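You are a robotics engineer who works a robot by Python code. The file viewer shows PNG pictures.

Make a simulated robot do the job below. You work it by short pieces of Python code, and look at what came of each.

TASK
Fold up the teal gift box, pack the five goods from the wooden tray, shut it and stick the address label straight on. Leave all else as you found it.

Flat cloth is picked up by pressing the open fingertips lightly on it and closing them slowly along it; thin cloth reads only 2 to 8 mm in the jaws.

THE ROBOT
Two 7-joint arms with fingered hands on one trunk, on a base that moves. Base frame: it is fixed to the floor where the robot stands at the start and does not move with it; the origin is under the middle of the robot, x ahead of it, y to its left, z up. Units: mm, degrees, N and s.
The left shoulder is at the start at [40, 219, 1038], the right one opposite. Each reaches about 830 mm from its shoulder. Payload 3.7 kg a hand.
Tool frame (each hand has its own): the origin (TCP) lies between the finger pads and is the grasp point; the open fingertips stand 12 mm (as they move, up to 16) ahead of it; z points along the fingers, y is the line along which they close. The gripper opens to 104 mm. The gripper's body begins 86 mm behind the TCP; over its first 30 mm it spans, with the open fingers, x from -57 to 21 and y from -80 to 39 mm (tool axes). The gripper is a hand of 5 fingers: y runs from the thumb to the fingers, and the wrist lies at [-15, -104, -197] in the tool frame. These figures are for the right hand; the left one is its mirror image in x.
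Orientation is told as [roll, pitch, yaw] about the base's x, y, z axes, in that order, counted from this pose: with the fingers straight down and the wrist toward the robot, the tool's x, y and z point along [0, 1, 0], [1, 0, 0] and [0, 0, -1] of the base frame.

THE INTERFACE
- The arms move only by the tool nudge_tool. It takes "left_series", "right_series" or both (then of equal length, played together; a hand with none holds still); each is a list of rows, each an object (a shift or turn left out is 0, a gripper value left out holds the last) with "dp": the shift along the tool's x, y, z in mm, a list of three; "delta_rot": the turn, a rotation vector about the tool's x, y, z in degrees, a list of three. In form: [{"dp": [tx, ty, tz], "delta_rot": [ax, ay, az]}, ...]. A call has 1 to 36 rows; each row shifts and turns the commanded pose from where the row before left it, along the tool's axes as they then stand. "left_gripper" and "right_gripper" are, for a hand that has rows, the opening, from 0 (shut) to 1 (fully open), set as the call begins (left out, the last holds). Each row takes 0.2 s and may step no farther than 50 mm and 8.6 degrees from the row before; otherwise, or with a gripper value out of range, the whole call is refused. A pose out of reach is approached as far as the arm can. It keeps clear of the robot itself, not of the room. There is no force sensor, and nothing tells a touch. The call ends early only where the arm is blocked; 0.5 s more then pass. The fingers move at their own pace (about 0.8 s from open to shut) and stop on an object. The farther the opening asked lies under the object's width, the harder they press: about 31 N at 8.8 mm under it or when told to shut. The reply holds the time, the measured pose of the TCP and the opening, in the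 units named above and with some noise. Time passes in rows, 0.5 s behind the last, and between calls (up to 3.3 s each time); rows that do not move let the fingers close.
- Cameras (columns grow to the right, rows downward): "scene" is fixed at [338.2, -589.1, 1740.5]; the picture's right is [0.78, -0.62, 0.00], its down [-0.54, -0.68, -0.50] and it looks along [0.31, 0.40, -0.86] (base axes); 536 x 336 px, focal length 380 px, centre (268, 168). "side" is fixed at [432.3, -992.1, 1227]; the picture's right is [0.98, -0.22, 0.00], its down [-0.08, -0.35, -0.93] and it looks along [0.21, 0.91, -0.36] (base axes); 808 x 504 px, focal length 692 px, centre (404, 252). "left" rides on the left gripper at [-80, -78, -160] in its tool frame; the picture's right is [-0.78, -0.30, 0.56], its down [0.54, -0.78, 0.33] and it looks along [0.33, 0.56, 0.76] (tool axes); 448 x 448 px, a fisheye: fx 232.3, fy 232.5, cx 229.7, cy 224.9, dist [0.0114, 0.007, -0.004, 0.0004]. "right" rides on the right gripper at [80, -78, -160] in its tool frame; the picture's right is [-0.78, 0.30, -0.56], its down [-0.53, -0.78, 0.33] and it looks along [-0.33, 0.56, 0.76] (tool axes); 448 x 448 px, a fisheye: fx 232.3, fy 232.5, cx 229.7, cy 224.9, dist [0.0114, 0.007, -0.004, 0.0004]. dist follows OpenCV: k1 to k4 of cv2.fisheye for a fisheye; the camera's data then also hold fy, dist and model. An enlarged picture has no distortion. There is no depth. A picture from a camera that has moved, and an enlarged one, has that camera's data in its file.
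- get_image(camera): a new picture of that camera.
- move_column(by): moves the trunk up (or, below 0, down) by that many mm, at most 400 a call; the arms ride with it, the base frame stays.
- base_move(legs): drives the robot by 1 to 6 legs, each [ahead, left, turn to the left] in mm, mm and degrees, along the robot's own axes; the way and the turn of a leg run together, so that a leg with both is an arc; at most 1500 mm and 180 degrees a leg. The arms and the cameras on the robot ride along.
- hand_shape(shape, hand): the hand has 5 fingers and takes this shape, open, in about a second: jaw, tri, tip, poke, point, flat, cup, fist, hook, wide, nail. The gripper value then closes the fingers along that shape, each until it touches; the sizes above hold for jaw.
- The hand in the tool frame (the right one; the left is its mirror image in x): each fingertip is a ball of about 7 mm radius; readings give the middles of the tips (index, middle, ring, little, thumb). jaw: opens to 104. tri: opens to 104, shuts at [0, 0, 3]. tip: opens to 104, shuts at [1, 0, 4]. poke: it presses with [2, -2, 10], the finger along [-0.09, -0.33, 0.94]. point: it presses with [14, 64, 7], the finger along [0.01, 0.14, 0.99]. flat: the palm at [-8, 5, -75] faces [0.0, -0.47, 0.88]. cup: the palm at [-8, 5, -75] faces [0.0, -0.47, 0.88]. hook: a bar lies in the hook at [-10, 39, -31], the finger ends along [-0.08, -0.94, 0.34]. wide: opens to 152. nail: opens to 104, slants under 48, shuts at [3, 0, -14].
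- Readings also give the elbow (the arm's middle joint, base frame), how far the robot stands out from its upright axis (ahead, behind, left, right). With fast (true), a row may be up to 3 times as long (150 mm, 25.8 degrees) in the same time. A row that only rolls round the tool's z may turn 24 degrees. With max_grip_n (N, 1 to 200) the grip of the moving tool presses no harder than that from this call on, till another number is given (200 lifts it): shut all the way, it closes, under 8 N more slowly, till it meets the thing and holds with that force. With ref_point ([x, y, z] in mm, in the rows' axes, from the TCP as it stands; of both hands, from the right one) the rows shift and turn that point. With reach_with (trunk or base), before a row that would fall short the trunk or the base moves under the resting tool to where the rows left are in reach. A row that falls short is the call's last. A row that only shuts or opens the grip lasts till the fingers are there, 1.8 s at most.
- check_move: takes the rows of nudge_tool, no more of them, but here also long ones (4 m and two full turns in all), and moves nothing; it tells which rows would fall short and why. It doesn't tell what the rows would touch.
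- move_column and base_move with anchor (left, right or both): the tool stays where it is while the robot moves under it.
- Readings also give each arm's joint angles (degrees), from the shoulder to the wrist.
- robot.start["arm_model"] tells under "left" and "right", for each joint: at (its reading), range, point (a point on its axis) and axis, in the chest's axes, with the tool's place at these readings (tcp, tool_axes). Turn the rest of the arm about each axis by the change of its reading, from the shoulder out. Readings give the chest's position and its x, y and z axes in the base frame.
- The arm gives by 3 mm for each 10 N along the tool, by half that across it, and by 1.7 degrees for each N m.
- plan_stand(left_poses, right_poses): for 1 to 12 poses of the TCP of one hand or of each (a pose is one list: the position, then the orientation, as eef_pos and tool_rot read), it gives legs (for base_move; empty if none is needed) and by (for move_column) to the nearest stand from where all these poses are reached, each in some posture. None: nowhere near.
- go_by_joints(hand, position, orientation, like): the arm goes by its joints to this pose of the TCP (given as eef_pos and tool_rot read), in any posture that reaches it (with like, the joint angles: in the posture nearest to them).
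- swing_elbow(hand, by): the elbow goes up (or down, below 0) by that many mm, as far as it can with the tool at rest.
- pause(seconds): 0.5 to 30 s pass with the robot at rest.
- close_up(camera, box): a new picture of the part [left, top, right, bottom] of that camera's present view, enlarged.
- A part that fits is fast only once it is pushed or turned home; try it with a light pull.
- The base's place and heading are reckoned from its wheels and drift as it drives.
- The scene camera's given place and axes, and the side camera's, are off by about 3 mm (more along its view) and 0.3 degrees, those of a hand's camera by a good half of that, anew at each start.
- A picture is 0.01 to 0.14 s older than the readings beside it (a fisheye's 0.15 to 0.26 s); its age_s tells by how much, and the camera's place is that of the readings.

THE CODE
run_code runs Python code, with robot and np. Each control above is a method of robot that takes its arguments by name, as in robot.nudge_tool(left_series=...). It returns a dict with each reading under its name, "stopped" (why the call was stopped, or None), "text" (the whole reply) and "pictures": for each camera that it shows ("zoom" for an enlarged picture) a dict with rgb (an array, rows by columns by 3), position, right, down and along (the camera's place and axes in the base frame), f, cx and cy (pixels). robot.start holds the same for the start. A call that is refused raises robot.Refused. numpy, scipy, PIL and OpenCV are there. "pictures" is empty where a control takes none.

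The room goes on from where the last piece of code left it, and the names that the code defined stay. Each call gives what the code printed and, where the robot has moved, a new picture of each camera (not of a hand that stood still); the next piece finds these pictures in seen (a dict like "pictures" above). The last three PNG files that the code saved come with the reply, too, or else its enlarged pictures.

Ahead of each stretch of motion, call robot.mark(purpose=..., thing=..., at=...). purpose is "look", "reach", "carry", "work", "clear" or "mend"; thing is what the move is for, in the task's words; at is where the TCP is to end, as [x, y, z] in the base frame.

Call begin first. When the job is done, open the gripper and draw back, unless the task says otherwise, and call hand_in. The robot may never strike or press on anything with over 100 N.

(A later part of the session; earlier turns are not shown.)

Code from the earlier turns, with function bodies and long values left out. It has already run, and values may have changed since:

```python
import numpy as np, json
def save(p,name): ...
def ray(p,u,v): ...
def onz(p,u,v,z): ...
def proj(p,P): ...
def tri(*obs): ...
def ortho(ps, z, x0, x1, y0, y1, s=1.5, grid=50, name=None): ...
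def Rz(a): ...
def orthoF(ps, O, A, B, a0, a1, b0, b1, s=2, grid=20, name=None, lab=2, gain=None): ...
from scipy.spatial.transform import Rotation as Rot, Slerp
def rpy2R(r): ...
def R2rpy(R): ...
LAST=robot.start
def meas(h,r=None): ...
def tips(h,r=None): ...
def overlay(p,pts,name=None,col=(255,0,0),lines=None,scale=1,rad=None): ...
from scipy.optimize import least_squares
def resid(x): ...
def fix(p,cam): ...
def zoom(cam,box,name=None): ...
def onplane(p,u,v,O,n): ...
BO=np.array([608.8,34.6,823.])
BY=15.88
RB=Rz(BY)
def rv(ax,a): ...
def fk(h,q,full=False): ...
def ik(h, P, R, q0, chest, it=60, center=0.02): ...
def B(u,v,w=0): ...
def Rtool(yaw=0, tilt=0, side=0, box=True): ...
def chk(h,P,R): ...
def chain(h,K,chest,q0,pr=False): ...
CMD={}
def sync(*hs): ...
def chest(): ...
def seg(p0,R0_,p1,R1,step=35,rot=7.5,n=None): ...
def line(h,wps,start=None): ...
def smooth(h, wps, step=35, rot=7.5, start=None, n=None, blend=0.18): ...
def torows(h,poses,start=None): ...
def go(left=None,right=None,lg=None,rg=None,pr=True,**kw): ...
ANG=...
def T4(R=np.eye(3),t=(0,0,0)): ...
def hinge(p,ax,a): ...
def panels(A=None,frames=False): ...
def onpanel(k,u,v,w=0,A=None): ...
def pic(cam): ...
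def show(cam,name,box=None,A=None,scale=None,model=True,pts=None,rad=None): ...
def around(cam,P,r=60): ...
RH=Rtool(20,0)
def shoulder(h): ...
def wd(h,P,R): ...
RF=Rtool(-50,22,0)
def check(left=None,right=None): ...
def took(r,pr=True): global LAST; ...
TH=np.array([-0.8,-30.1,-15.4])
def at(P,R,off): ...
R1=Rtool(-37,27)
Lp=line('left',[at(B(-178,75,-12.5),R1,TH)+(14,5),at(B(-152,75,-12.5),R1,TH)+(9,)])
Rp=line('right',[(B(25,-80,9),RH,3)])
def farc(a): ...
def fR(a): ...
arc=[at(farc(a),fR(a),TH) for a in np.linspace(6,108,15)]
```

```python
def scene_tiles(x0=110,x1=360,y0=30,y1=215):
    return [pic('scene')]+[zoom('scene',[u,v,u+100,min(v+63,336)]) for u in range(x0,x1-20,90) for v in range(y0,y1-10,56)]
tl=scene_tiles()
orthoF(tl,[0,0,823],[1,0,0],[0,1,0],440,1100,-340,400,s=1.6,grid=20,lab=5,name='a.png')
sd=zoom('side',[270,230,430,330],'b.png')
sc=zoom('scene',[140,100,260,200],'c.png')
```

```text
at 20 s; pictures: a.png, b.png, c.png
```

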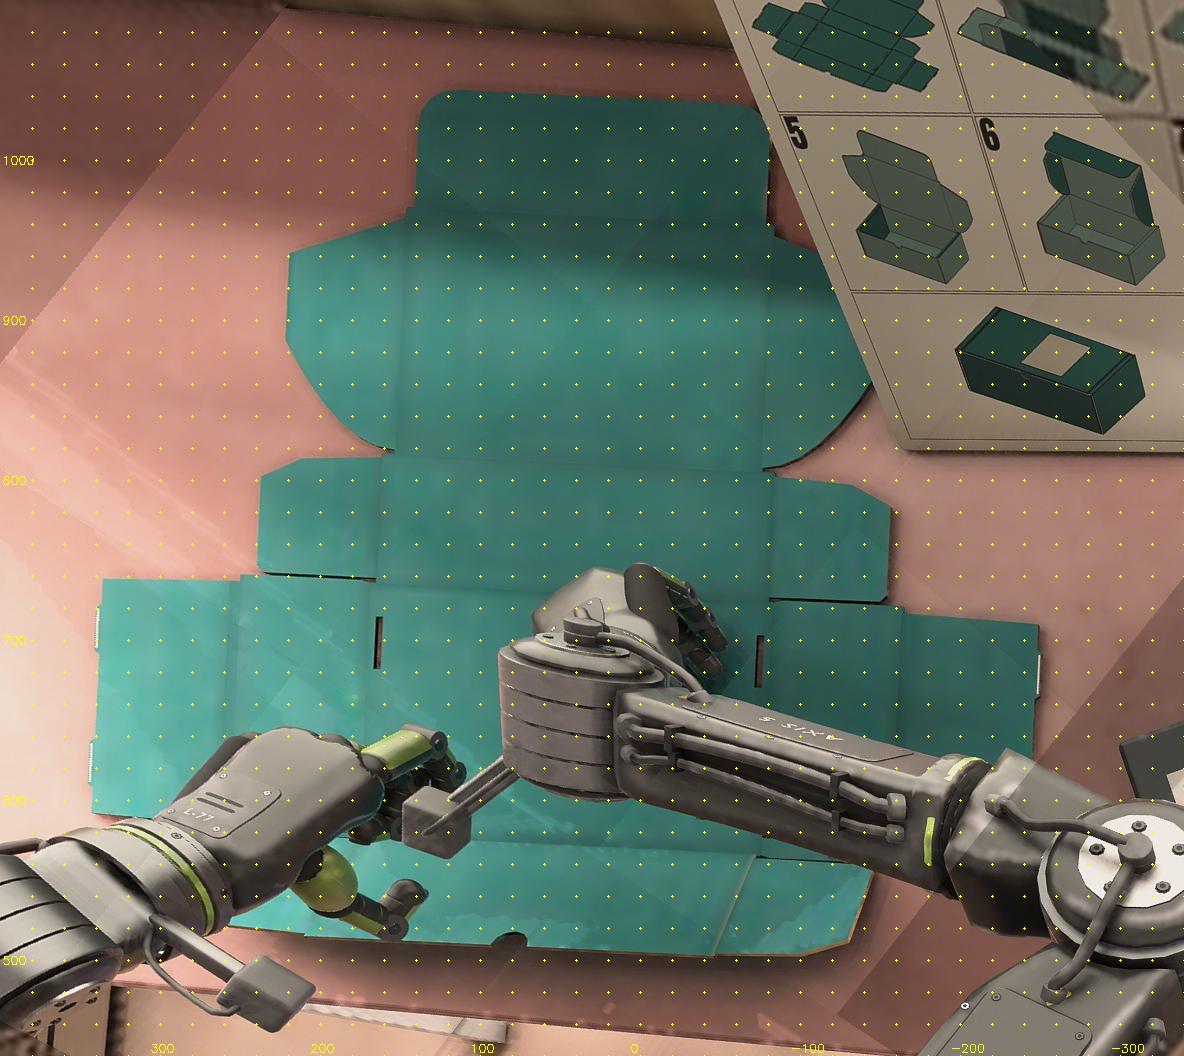

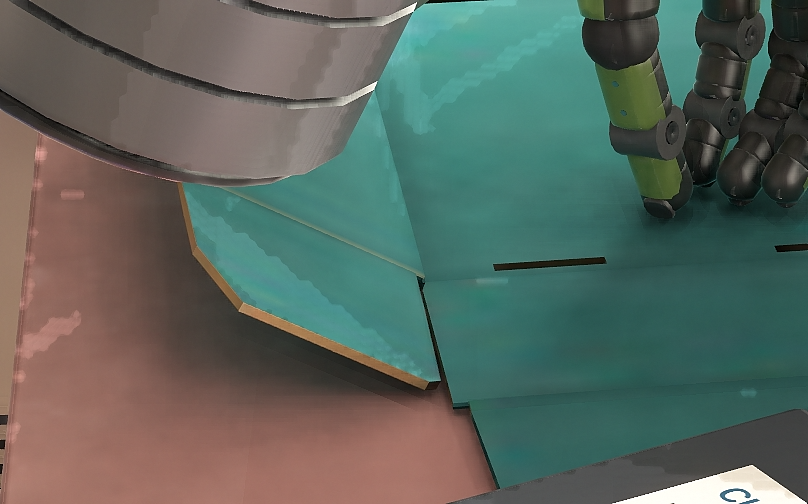

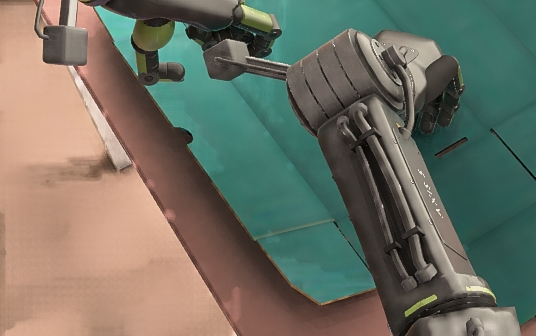

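```python
def setbox(x,y,yaw):
    global BO,BY,RB
    BO=np.array([x,y,823.]);BY=yaw;RB=Rz(yaw)
def fit(picks,params,pose=False):
    # picks: (picture,(col,row),panel,(u,v,w))
    p0=[BO[0],BO[1],BY]
    def res(x):
        for k,v in zip(params,x):ANG[k]=v
        if pose:setbox(*x[len(params):])
        Fr=panels(None,True);out=[]
        for p,uv,k,L in picks:
            P=(Fr[k][0]@[*L,1])[:3];o,d=ray(p,*uv);out+=list(np.cross(d,P-o))
        return np.array(out)
    s=least_squares(res,[ANG[k] for k in params]+(p0 if pose else []));res(s.x)
    print({k:round(ANG[k],1) for k in params},BO.round(1),round(BY,2),'res',np.linalg.norm(s.fun.reshape(-1,3),axis=1).round(1))
setbox(650.7,46.3,-2.84);ANG['front']=25
fit([(sd,(242,303),'efR',(-142,-197,0)),(sd,(197,250),'efR',(-155,-172,0)),(sd,(430,382),'efR',(-86,-197,0)),(sc,(322,303),'efR',(-142,-197,0)),(sc,(256,240),'front',(-160,-122.3,0))],['front'])
show('scene','a.png',[130,40,330,200]);show('right','b.png');show('left','c.png')
```

```text
{'front': np.float64(27.8)} [650.7  46.3 823. ] -2.84 res [0.7 1.4 1.5 0.8 2.1]
at 20 s; pictures: a.png, b.png, c.png
```

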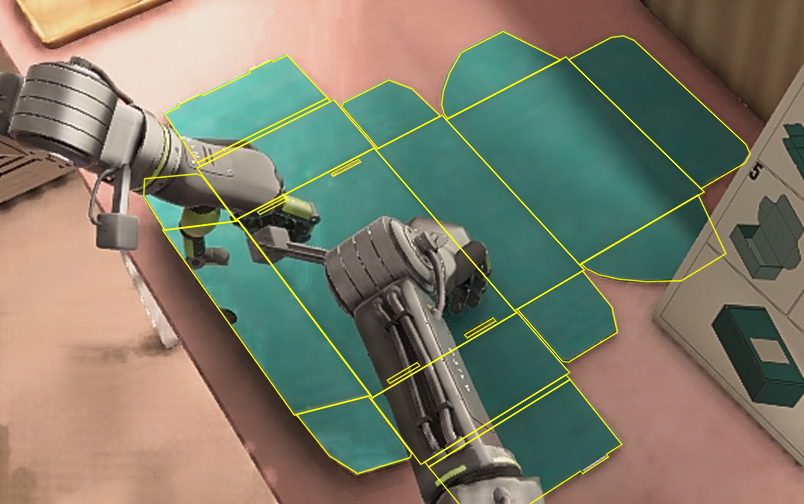

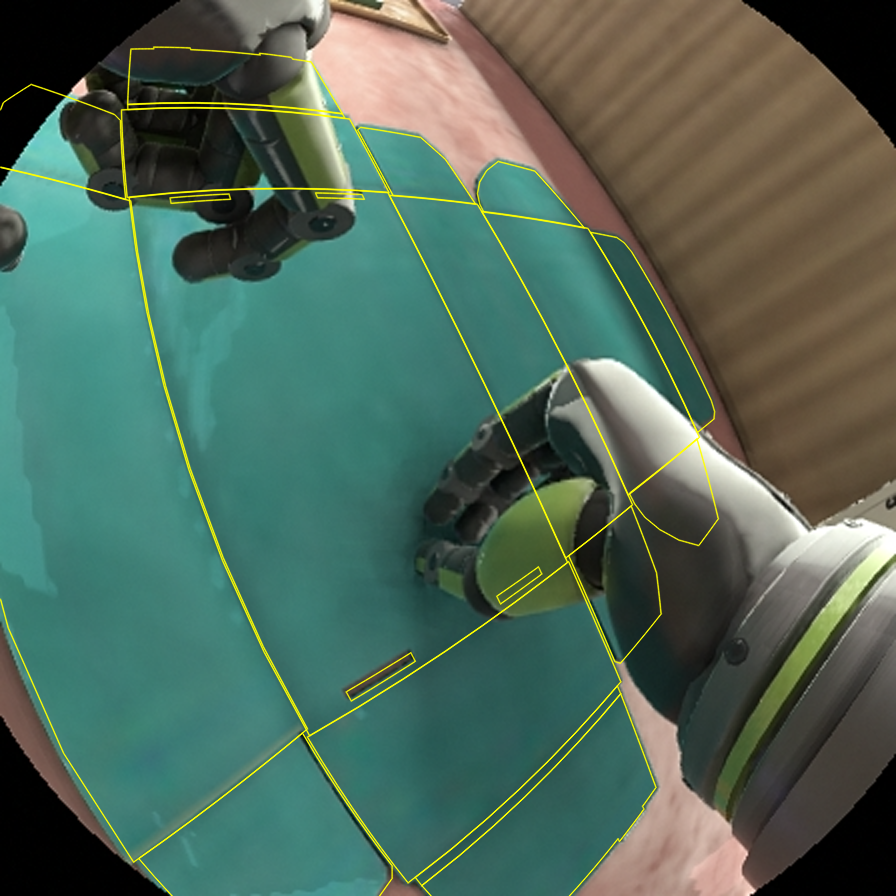

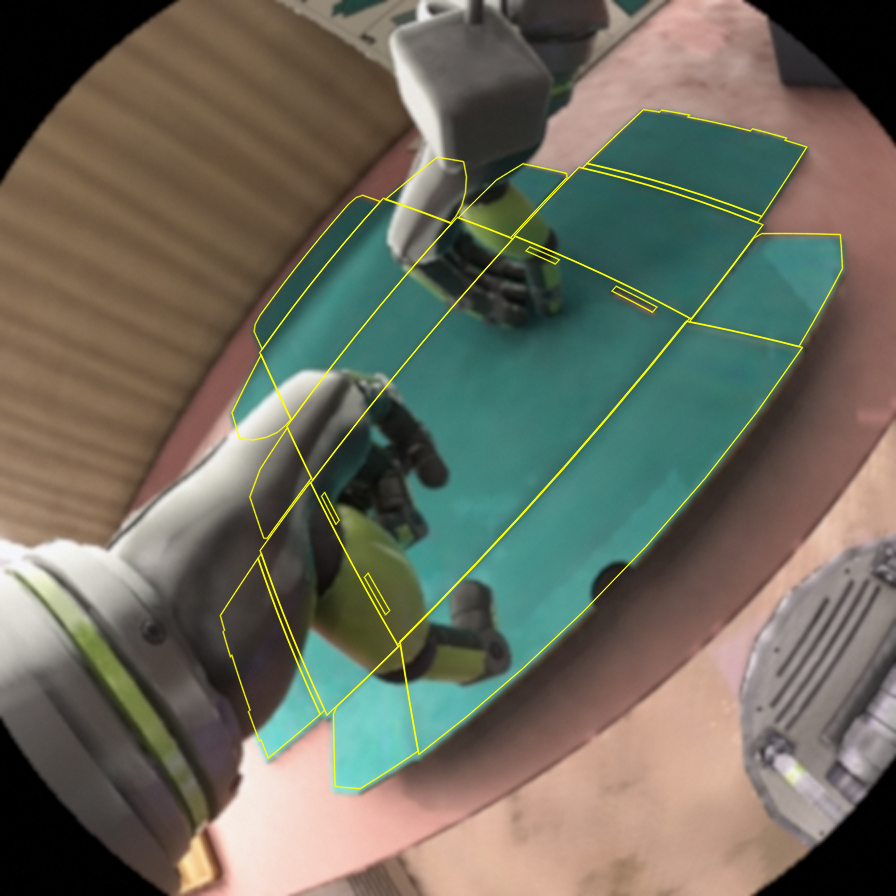

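```python
RH=Rtool(88,0)
p0=CMD['right'][0]
Rp=line('right',[(p0+[0,0,18],Rtool(42,0),18),(B(10,-60,24),RH,20,7.5),(B(10,-60,12),RH,6),(B(10,-60,4.5),RH,4)])
R1=Rtool(-22,15)
def farc(a): return onpanel('front',-79-np.interp(a,[28,60,130],[67,64,63]),65,-11.5,{'front':a})
def fR(a): return Rtool(-22,np.interp(a,[28,90],[15,0]))
Lp=smooth('left',[at(B(-172,55,58),Rtool(-22,6),TH),at(B(-174,65,24),R1,TH),at(farc(26),R1,TH)],step=14)
arc=[at(farc(a),fR(a),TH) for a in np.linspace(32,124,14)]
print(len(Rp),len(Lp),[float(wd('left',*p)) for p in Lp+arc])
if check(Lp+arc,Rp):
    robot.mark(purpose='mend',thing='teal gift box, front wall',at=[float(v) for v in Lp[-1][0]])
    go(Lp,Rp,rg=1.0)
    show('left','c.png')
```

```text
12 8 [286.0, 270.0, 261.0, 259.0, 264.0, 269.0, 279.0, 294.0, 294.0, 295.0, 298.0, 302.0, 308.0, 315.0, 324.0, 334.0, 344.0, 352.0, 360.0, 367.0, 375.0, 383.0]
check 22 rows: ok
t 22.4 stopped None base [161.3, -35.6, 6.5] chest z 1183.3
left box [-113.6   54.6    8.9] w 43.2 q [ 18.  47. -52. 130.  13. -54.  39.] elbow [233. 421. 972.] err [-1.   1.3 -2.9] 0.2
   tips [[-91.6, 44.5, 30.0], [-125.4, 68.9, 53.5], [-124.1, 85.3, 61.2], [-121.5, 96.7, 66.6], [-144.6, 66.3, 16.1]]
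right box [  9.9 -59.4  10.4] w 94.5 q [ 64.  30. -80.  84.  88. -52. -34.] elbow [ 496. -362. 1064.] err [-0.1  0.6  5.9] 0.9
   tips [[6.1, -1.0, 8.0], [22.0, -1.8, 8.5], [40.0, -0.9, 10.6], [53.9, -8.4, 28.8], [7.5, -118.8, 8.4]]
at 23 s; pictures: scene, right, left, side, c.png
```

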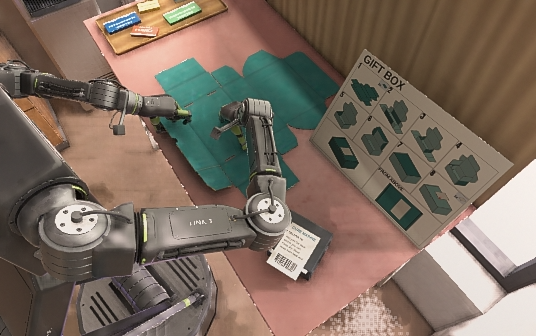

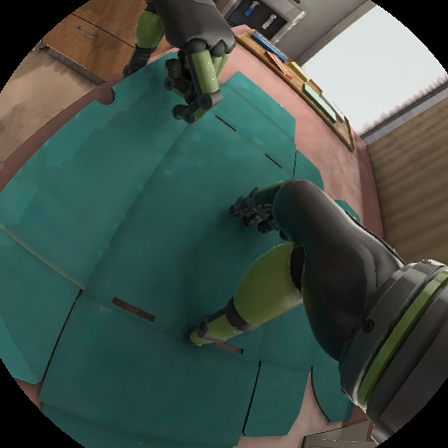

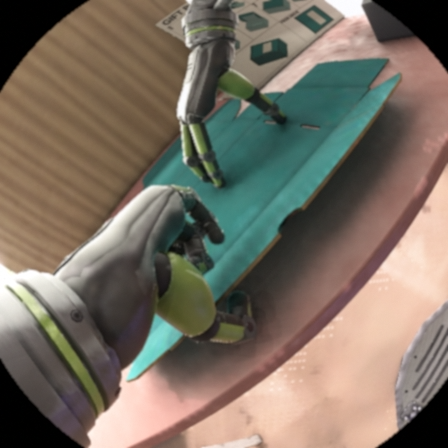

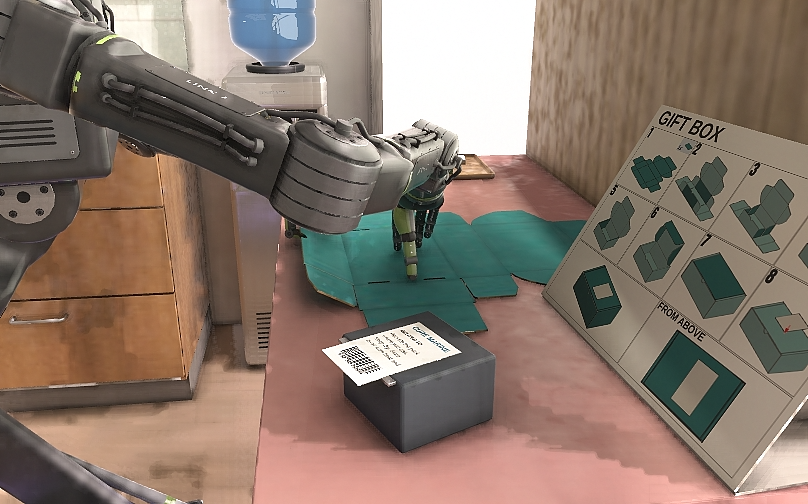

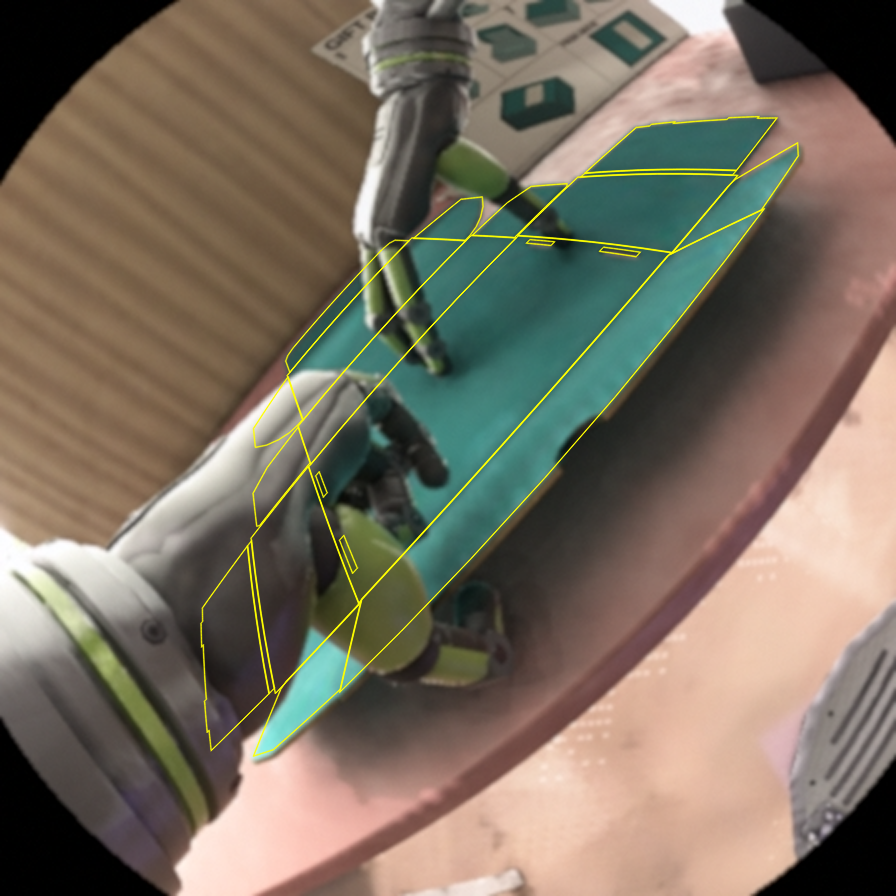

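```python
robot.mark(purpose='work',thing='teal gift box, front wall',at=[float(v) for v in arc[-1][0]])
go(arc[:8]);ANG['front']=81.5
show('scene','a.png',[130,40,330,200]);show('right','b.png')
```

```text
t 25.8 stopped None base [161.3, -35.5, 6.5] chest z 1182.8
left box [-71.6  56.   45.3] w 43.2 q [ 37.  39. -53. 122.  35. -74.  32.] elbow [317. 395. 987.] err [-1.9  1.8 -0.5] 0.3
   tips [[-45.8, 44.3, 60.5], [-73.9, 66.2, 92.4], [-71.0, 81.9, 101.1], [-67.2, 92.8, 106.8], [-100.2, 66.8, 59.6]]
right box [ 12.  -57.5   9.7] w 94.3 q [ 64.  30. -80.  84.  88. -51. -33.] elbow [ 496. -362. 1064.] err [2.  2.5 5.2] 1.0
   tips [[8.4, 1.0, 7.3], [26.2, 2.5, 8.6], [42.3, 0.9, 9.9], [56.6, -3.1, 28.9], [9.4, -116.9, 7.7]]
at 27 s; pictures: scene, left, side, a.png, b.png
```

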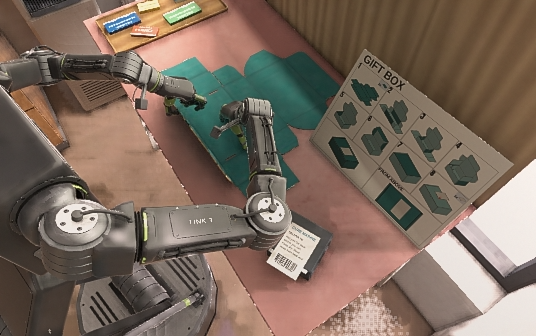

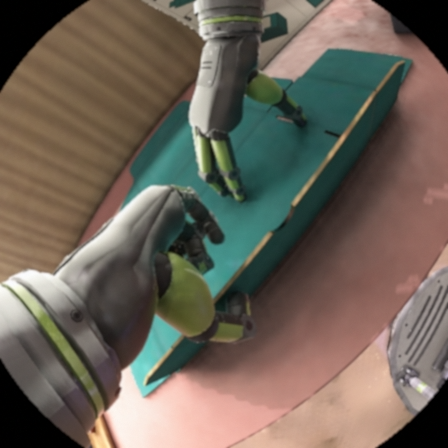

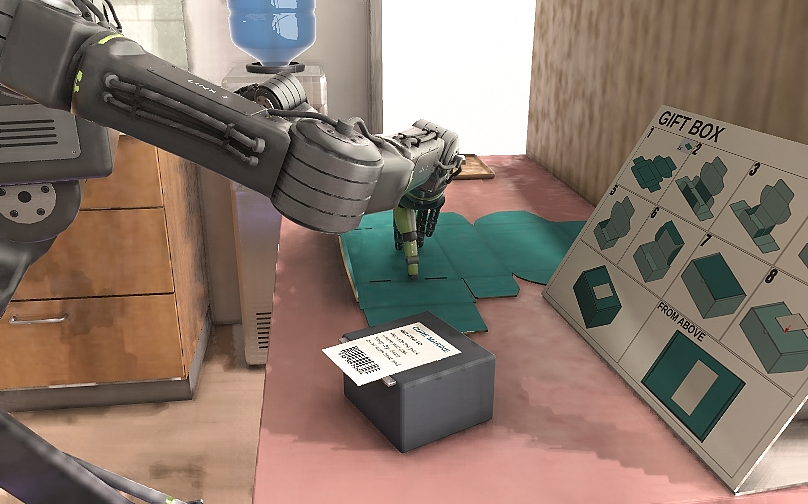

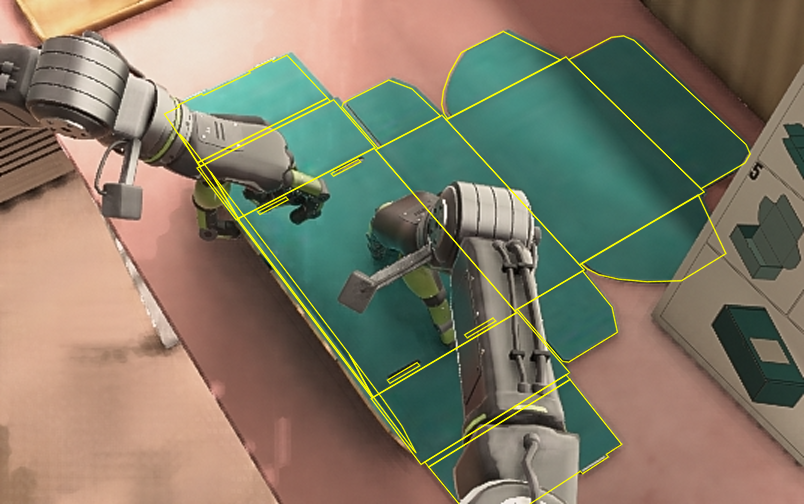

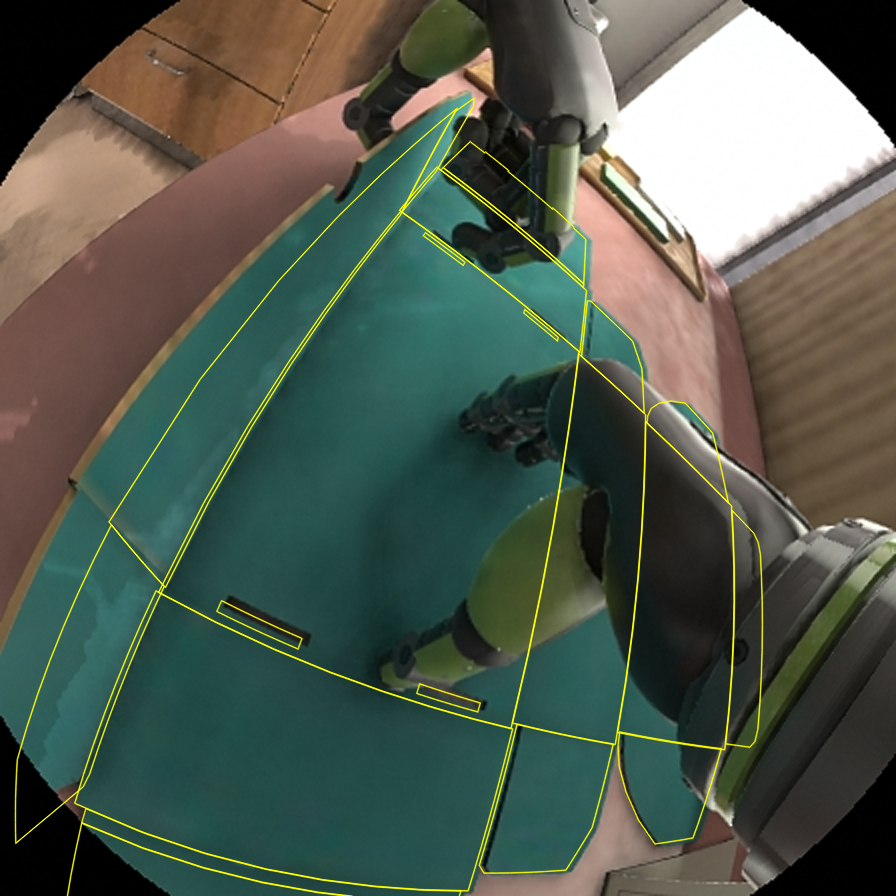

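```python
arc2=[at(farc(a),fR(a),TH) for a in np.linspace(88,130,7)]
go(arc2);ANG['front']=121
pr_=show('right','b.png');pl_=show('left','c.png');show('side','a.png',[300,200,480,330])
```

```text
t 31.0 stopped None base [161.3, -35.6, 6.5] chest z 1182.6
left box [-20.3  54.1  37.9] w 43.2 q [ 43.  33. -53. 109.  39. -73.  26.] elbow [352. 368. 989.] err [-2.3 -0.4 -0.1] 0.4
   tips [[6.0, 42.1, 52.0], [-20.8, 63.7, 85.2], [-17.5, 79.3, 93.9], [-13.5, 90.1, 99.6], [-47.6, 64.4, 53.1]]
right box [ 13.1 -57.9  11.8] w 94.3 q [ 64.  31. -80.  84.  88. -51. -33.] elbow [ 496. -361. 1065.] err [3.1 2.1 7.3] 1.1
   tips [[9.6, 0.5, 9.5], [26.5, -0.3, 7.9], [43.5, 0.4, 12.1], [57.8, -3.7, 31.1], [10.4, -116.7, 10.6]]
at 34 s; pictures: scene, left, side, b.png, c.png, a.png
```

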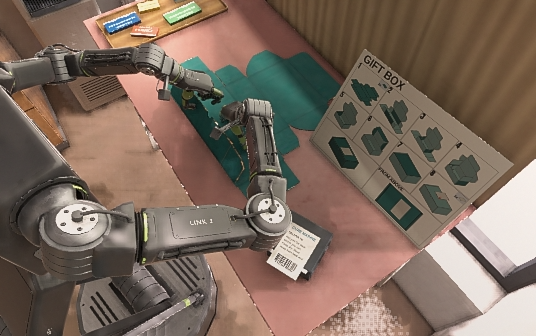

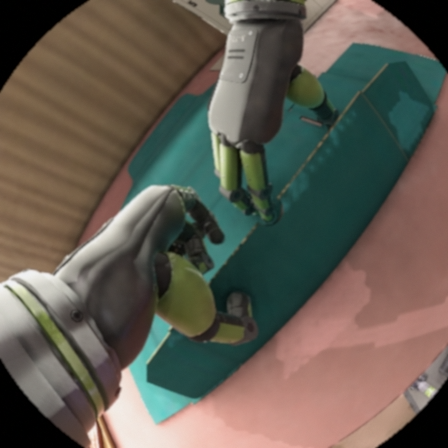

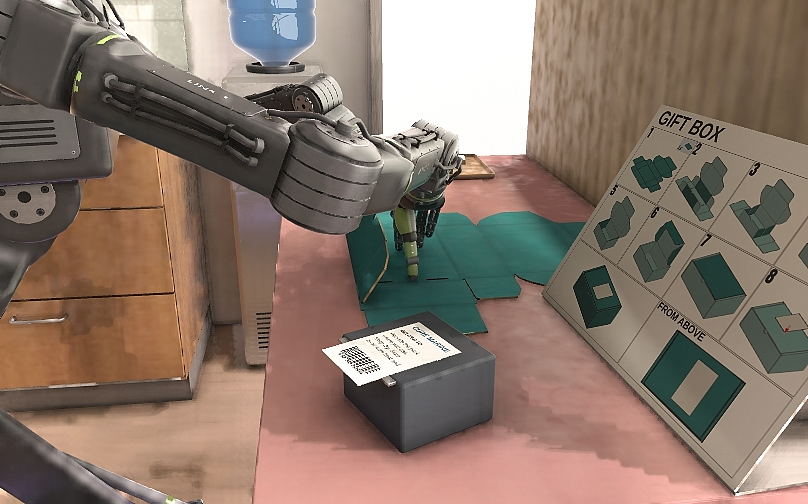

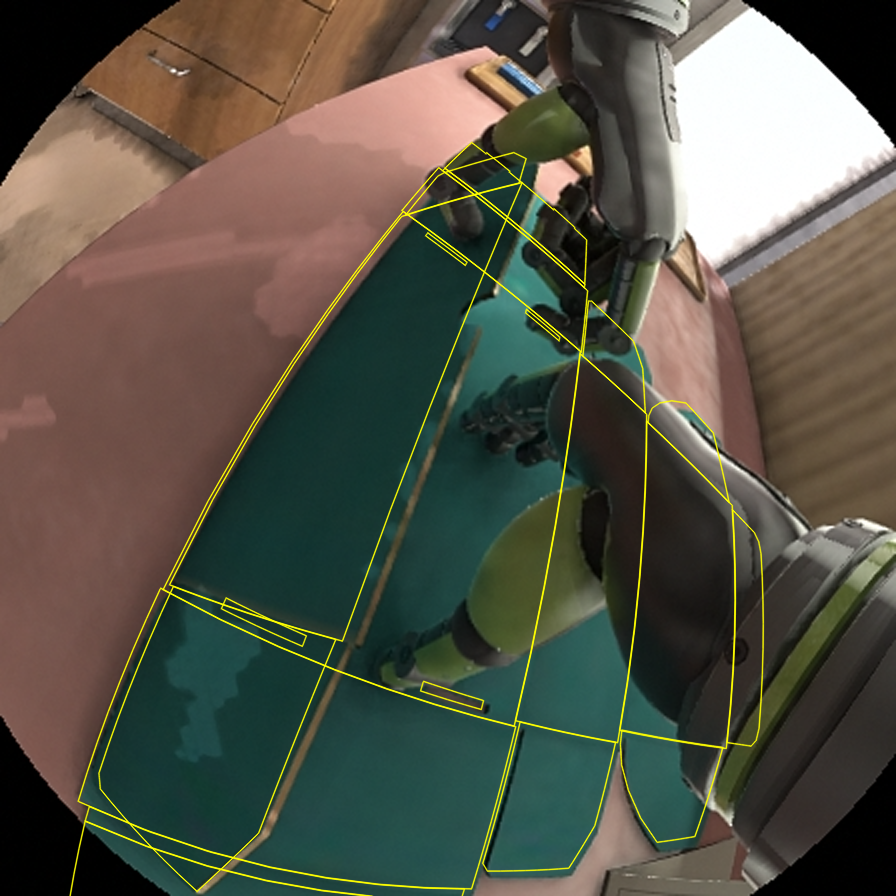

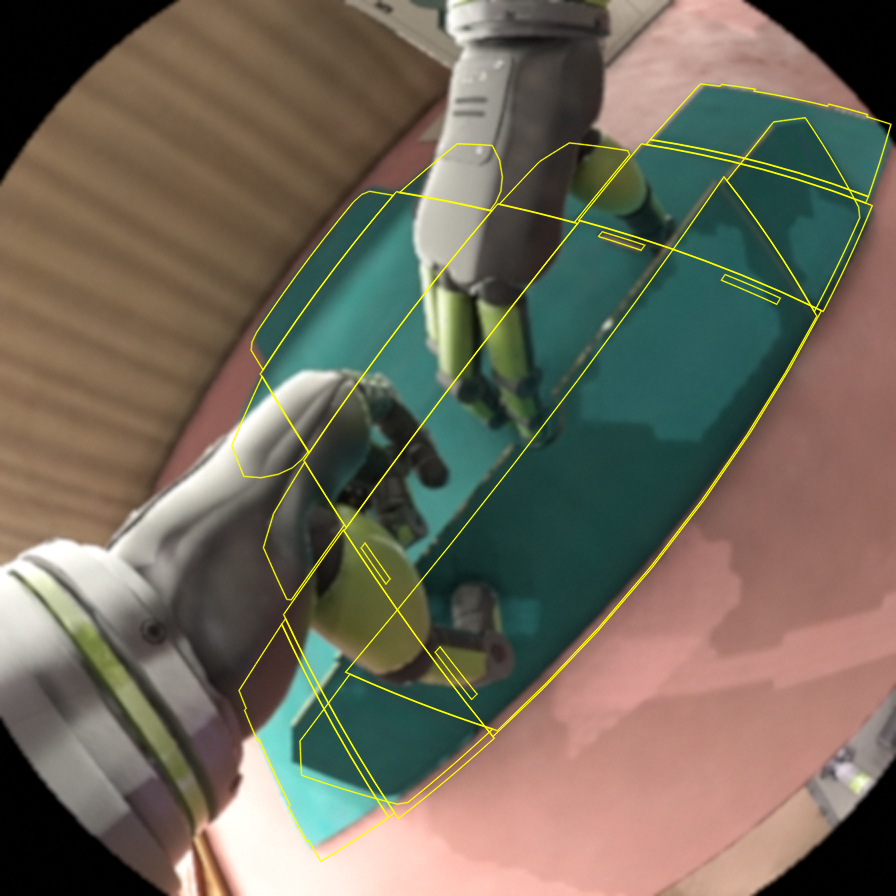

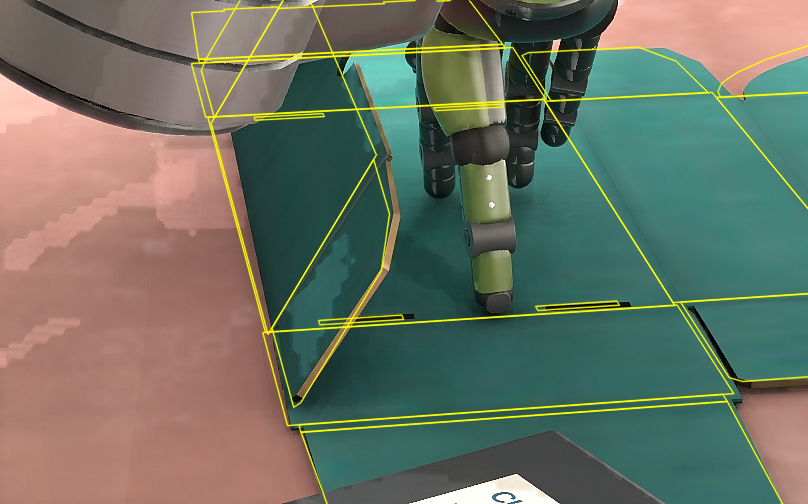

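```python
ret=line('left',[at(farc(100)+[0,0,2],fR(100),TH)+(16,),at(B(-122,68,66),fR(100),TH)+(16,)])
robot.mark(purpose='clear',thing='teal gift box, front wall',at=[float(v) for v in ret[-1][0]])
go(ret);ANG['front']=90
pr_=show('right','b.png');pl_=show('left','c.png');ps_=show('side','a.png',[300,200,480,330])
```

```text
t 36.0 stopped None base [161.3, -35.6, 6.5] chest z 1182.3
left box [-94.4  56.3  51.3] w 43.2 q [ 37.  41. -53. 126.  36. -78.  34.] elbow [312. 400. 991.] err [-0.6 -1.2  0.7] 0.2
   tips [[-68.2, 44.4, 65.5], [-95.1, 65.9, 98.6], [-91.9, 81.5, 107.3], [-87.9, 92.3, 113.1], [-123.2, 65.9, 66.9]]
right box [ 12.  -58.8  11.2] w 94.4 q [ 64.  31. -80.  85.  88. -51. -33.] elbow [ 495. -362. 1064.] err [2.  1.2 6.7] 1.1
   tips [[8.6, -0.3, 8.9], [25.6, 0.0, 8.6], [42.5, -0.4, 11.5], [56.8, -4.5, 30.5], [9.3, -117.6, 10.0]]
at 39 s; pictures: scene, left, side, b.png, c.png, a.png
```

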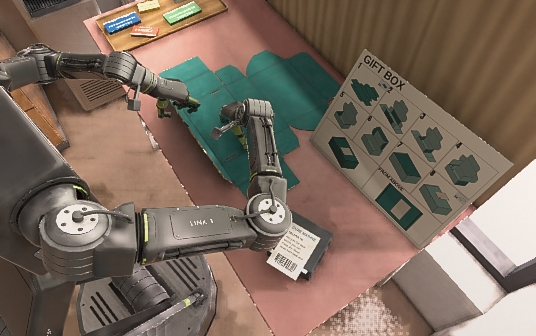

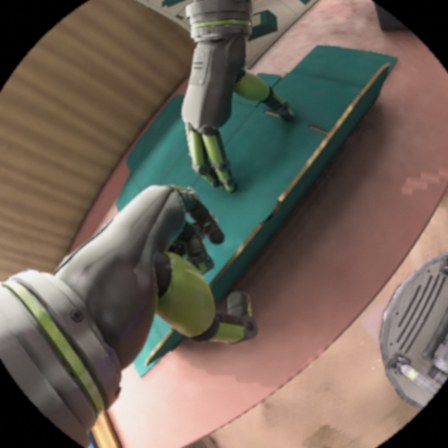

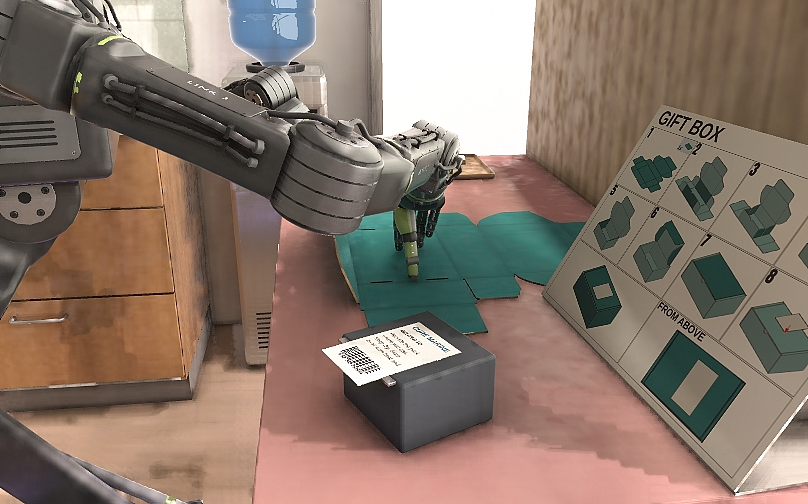

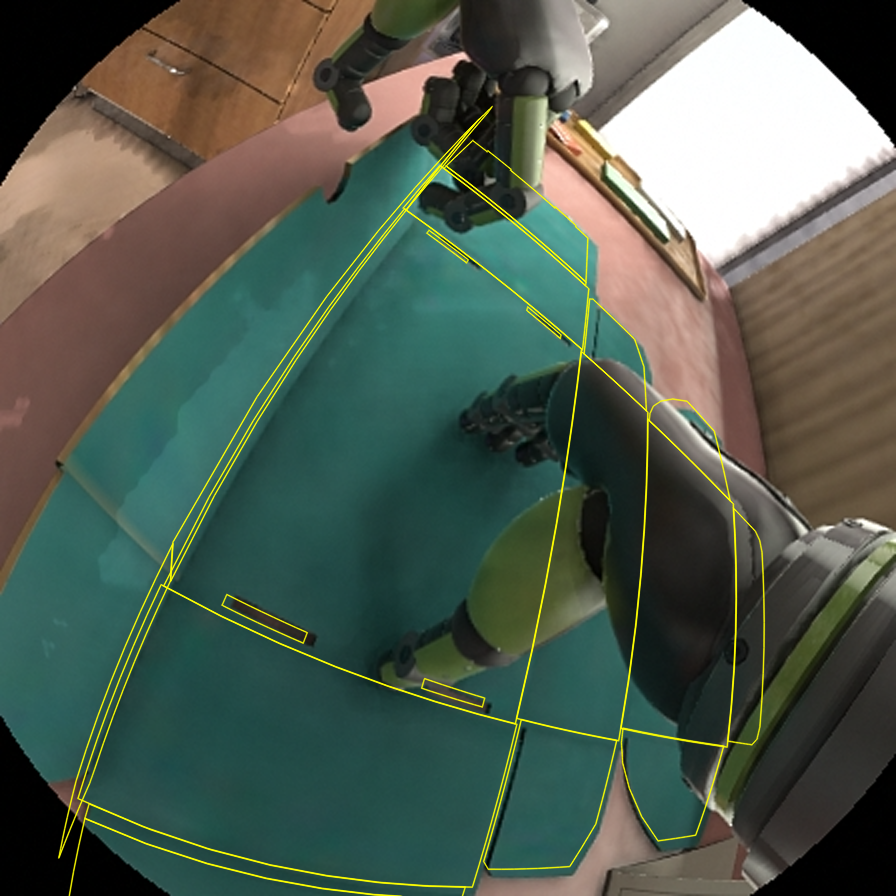

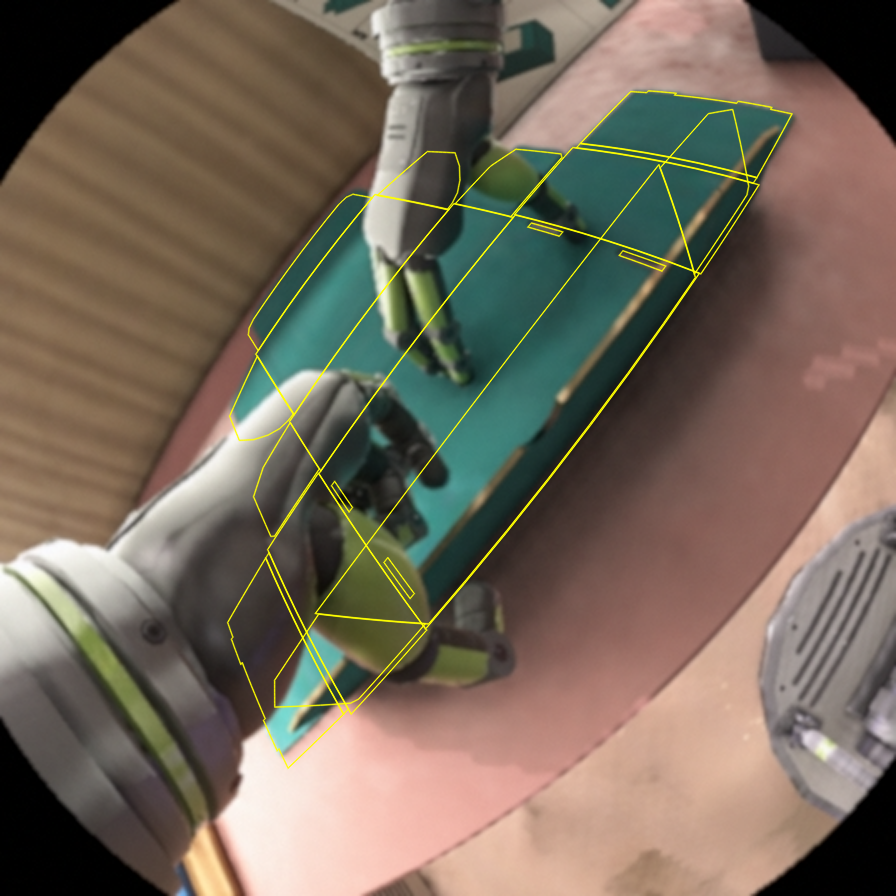

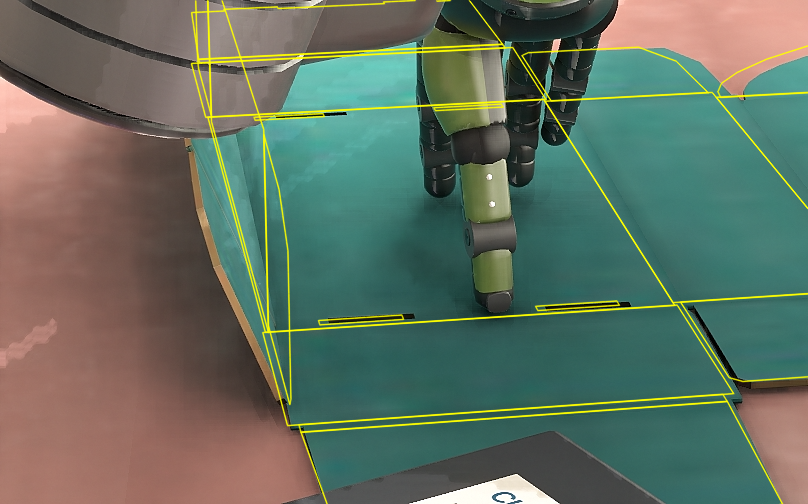

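```python
tl=scene_tiles()
orthoF(tl,[0,0,823],[1,0,0],[0,1,0],440,1100,-340,400,s=1.6,grid=20,lab=5,name='a.png')
ANG['front']=65
fit([(ps_,(366,320),'bottom',(-42,-119.3,0)),(ps_,(583,306),'bottom',(42,-119.3,0)),(ps_,(301,115),'bottom',(-42,119.3,0)),(ps_,(741,401),'sideR',(80,-206.5,0)),(ps_,(744,96),'lid',(161,115,0)),
 (ps_,(219,263),'efR',(-142,-197,0)),(ps_,(204,212),'efR',(-155,-172,0)),(pr_,(63/2,460/2),'front',(-160,-122.3,0)),(pr_,(271/2,622/2),'bottom',(-42,-119.3,0)),(pr_,(487/2,872/2),'ebR',(82,-195,0))],['front'],True)
show('right','b.png');show('side','c.png',[300,200,480,330])
```

```text
{'front': np.float64(67.6)} [656.5  44.9 823. ] -4.17 res [1.1 1.2 2.9 2.  3.2 0.7 2.4 1.4 0.7 2.1]
at 48 s; pictures: a.png, b.png, c.png
```

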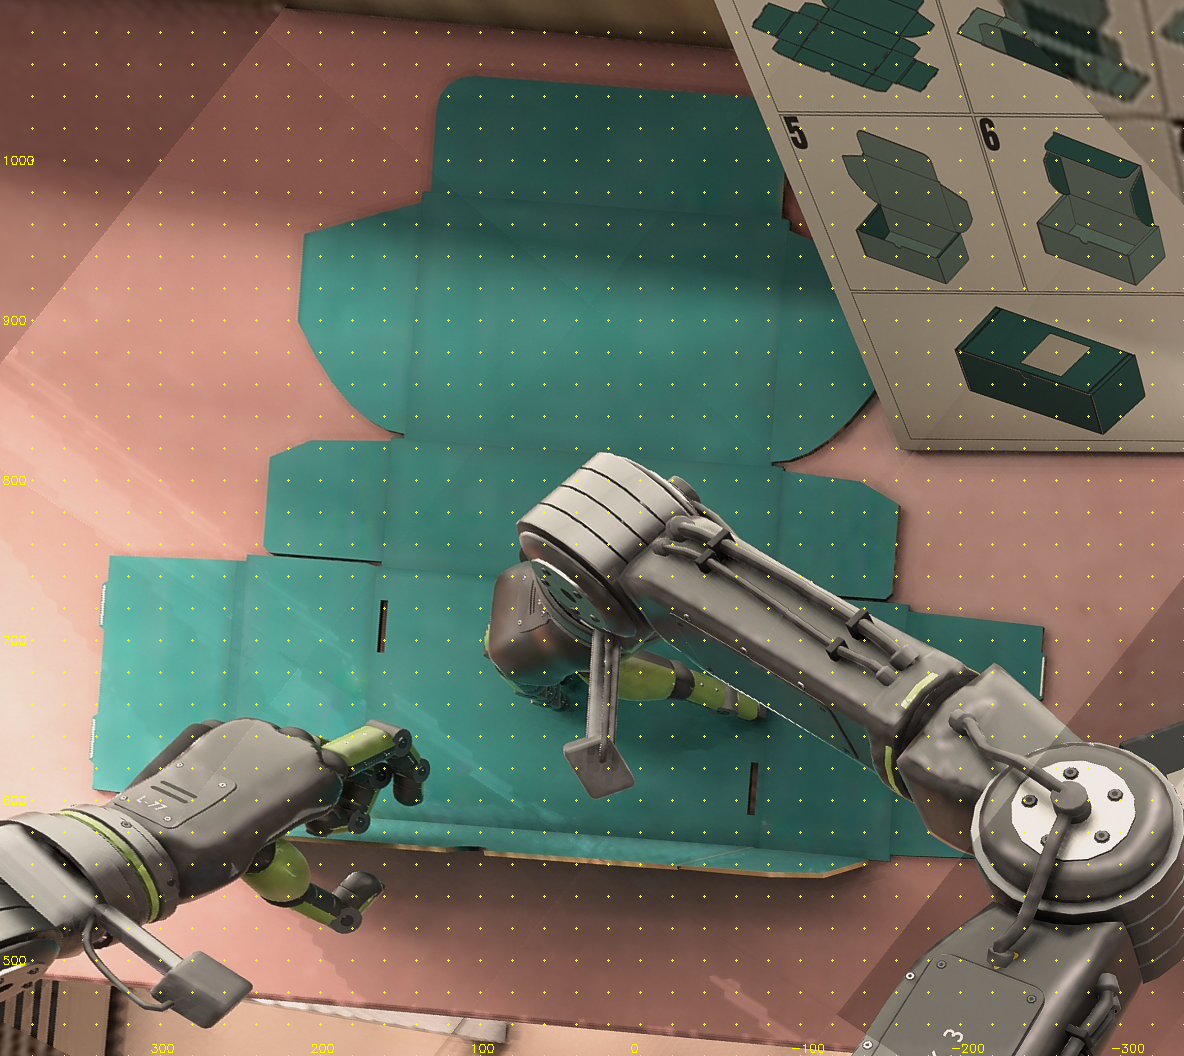

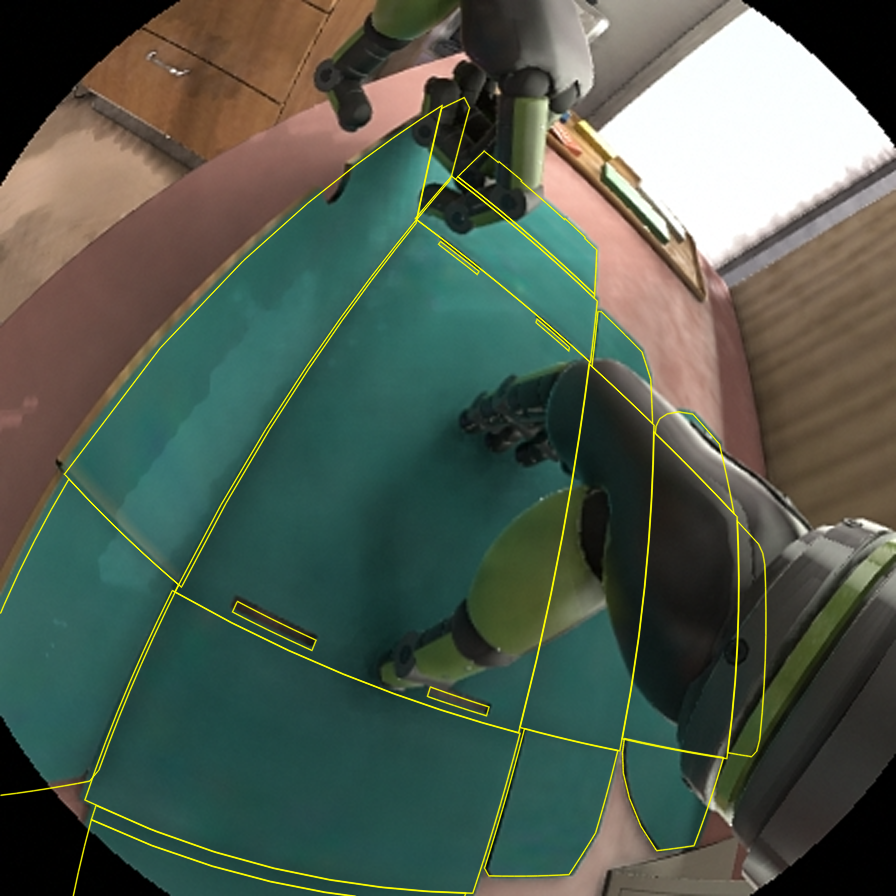

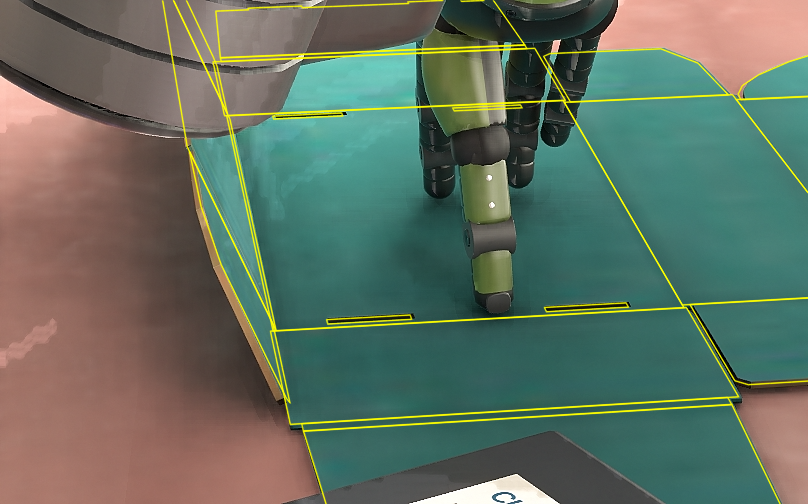

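```python
HW=0.0;setbox(657.5,45.2,-4.4)
RH=Rtool(90,0)
p0=CMD['right'][0]
Rp=line('right',[(p0+[0,0,14],None,14),(B(36,-58,18),RH,18),(B(36,-58,11),RH,7),(B(36,-58,3.5),RH,4)])
def farc(a): return onpanel('front',-79-np.interp(a,[60,130],[63,63]),62,-11.5,{'front':a})
def fR(a): return Rtool(np.interp(a,[60,120],[-20,-12]),0)
arc=[at(farc(a),fR(a),TH) for a in np.linspace(66,160,14)]
Lp=[CMD['left']]*(len(Rp)-1)+arc
print(len(Rp),[float(wd('left',*p)) for p in arc],np.round(farc(66)-tips('left')[4]))
if check(Lp,Rp):
    robot.mark(purpose='work',thing='teal gift box, front wall',at=[float(v) for v in arc[-1][0]])
    go(Lp,Rp);ANG['front']=160
    pr_=show('right','b.png');pl_=show('left','c.png');ps_=show('side','a.png',[300,200,480,330])
```

```text
6 [334.0, 338.0, 344.0, 350.0, 356.0, 363.0, 371.0, 378.0, 386.0, 394.0, 402.0, 409.0, 416.0, 423.0] [ 17.  -2. -14.]
check 19 rows: ok
t 54.7 stopped None base [161.2, -35.5, 6.5] chest z 1181.7
left box [ 4.  57.3 25.1] w 43.2 q [ 44.  28. -54. 101.  33. -73.  32.] elbow [369. 347. 984.] err [-1.9  0.8  8.1] 0.2
   tips [[32.0, 50.1, 39.2], [1.7, 66.7, 72.4], [2.2, 82.6, 81.1], [4.3, 93.9, 86.8], [-25.1, 62.2, 40.2]]
right box [ 36.  -54.6  10.7] w 95.6 q [ 66.  27. -79.  75.  93. -53. -41.] elbow [ 507. -345. 1065.] err [-0.   3.4  7.2] 1.4
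   tips [[30.4, 3.7, 8.7], [49.0, 4.0, 7.4], [64.3, 4.8, 11.4], [78.7, 1.1, 30.3], [35.6, -114.0, 8.6]]
at 57 s; pictures: scene, right, left, side, b.png, c.png, a.png
```

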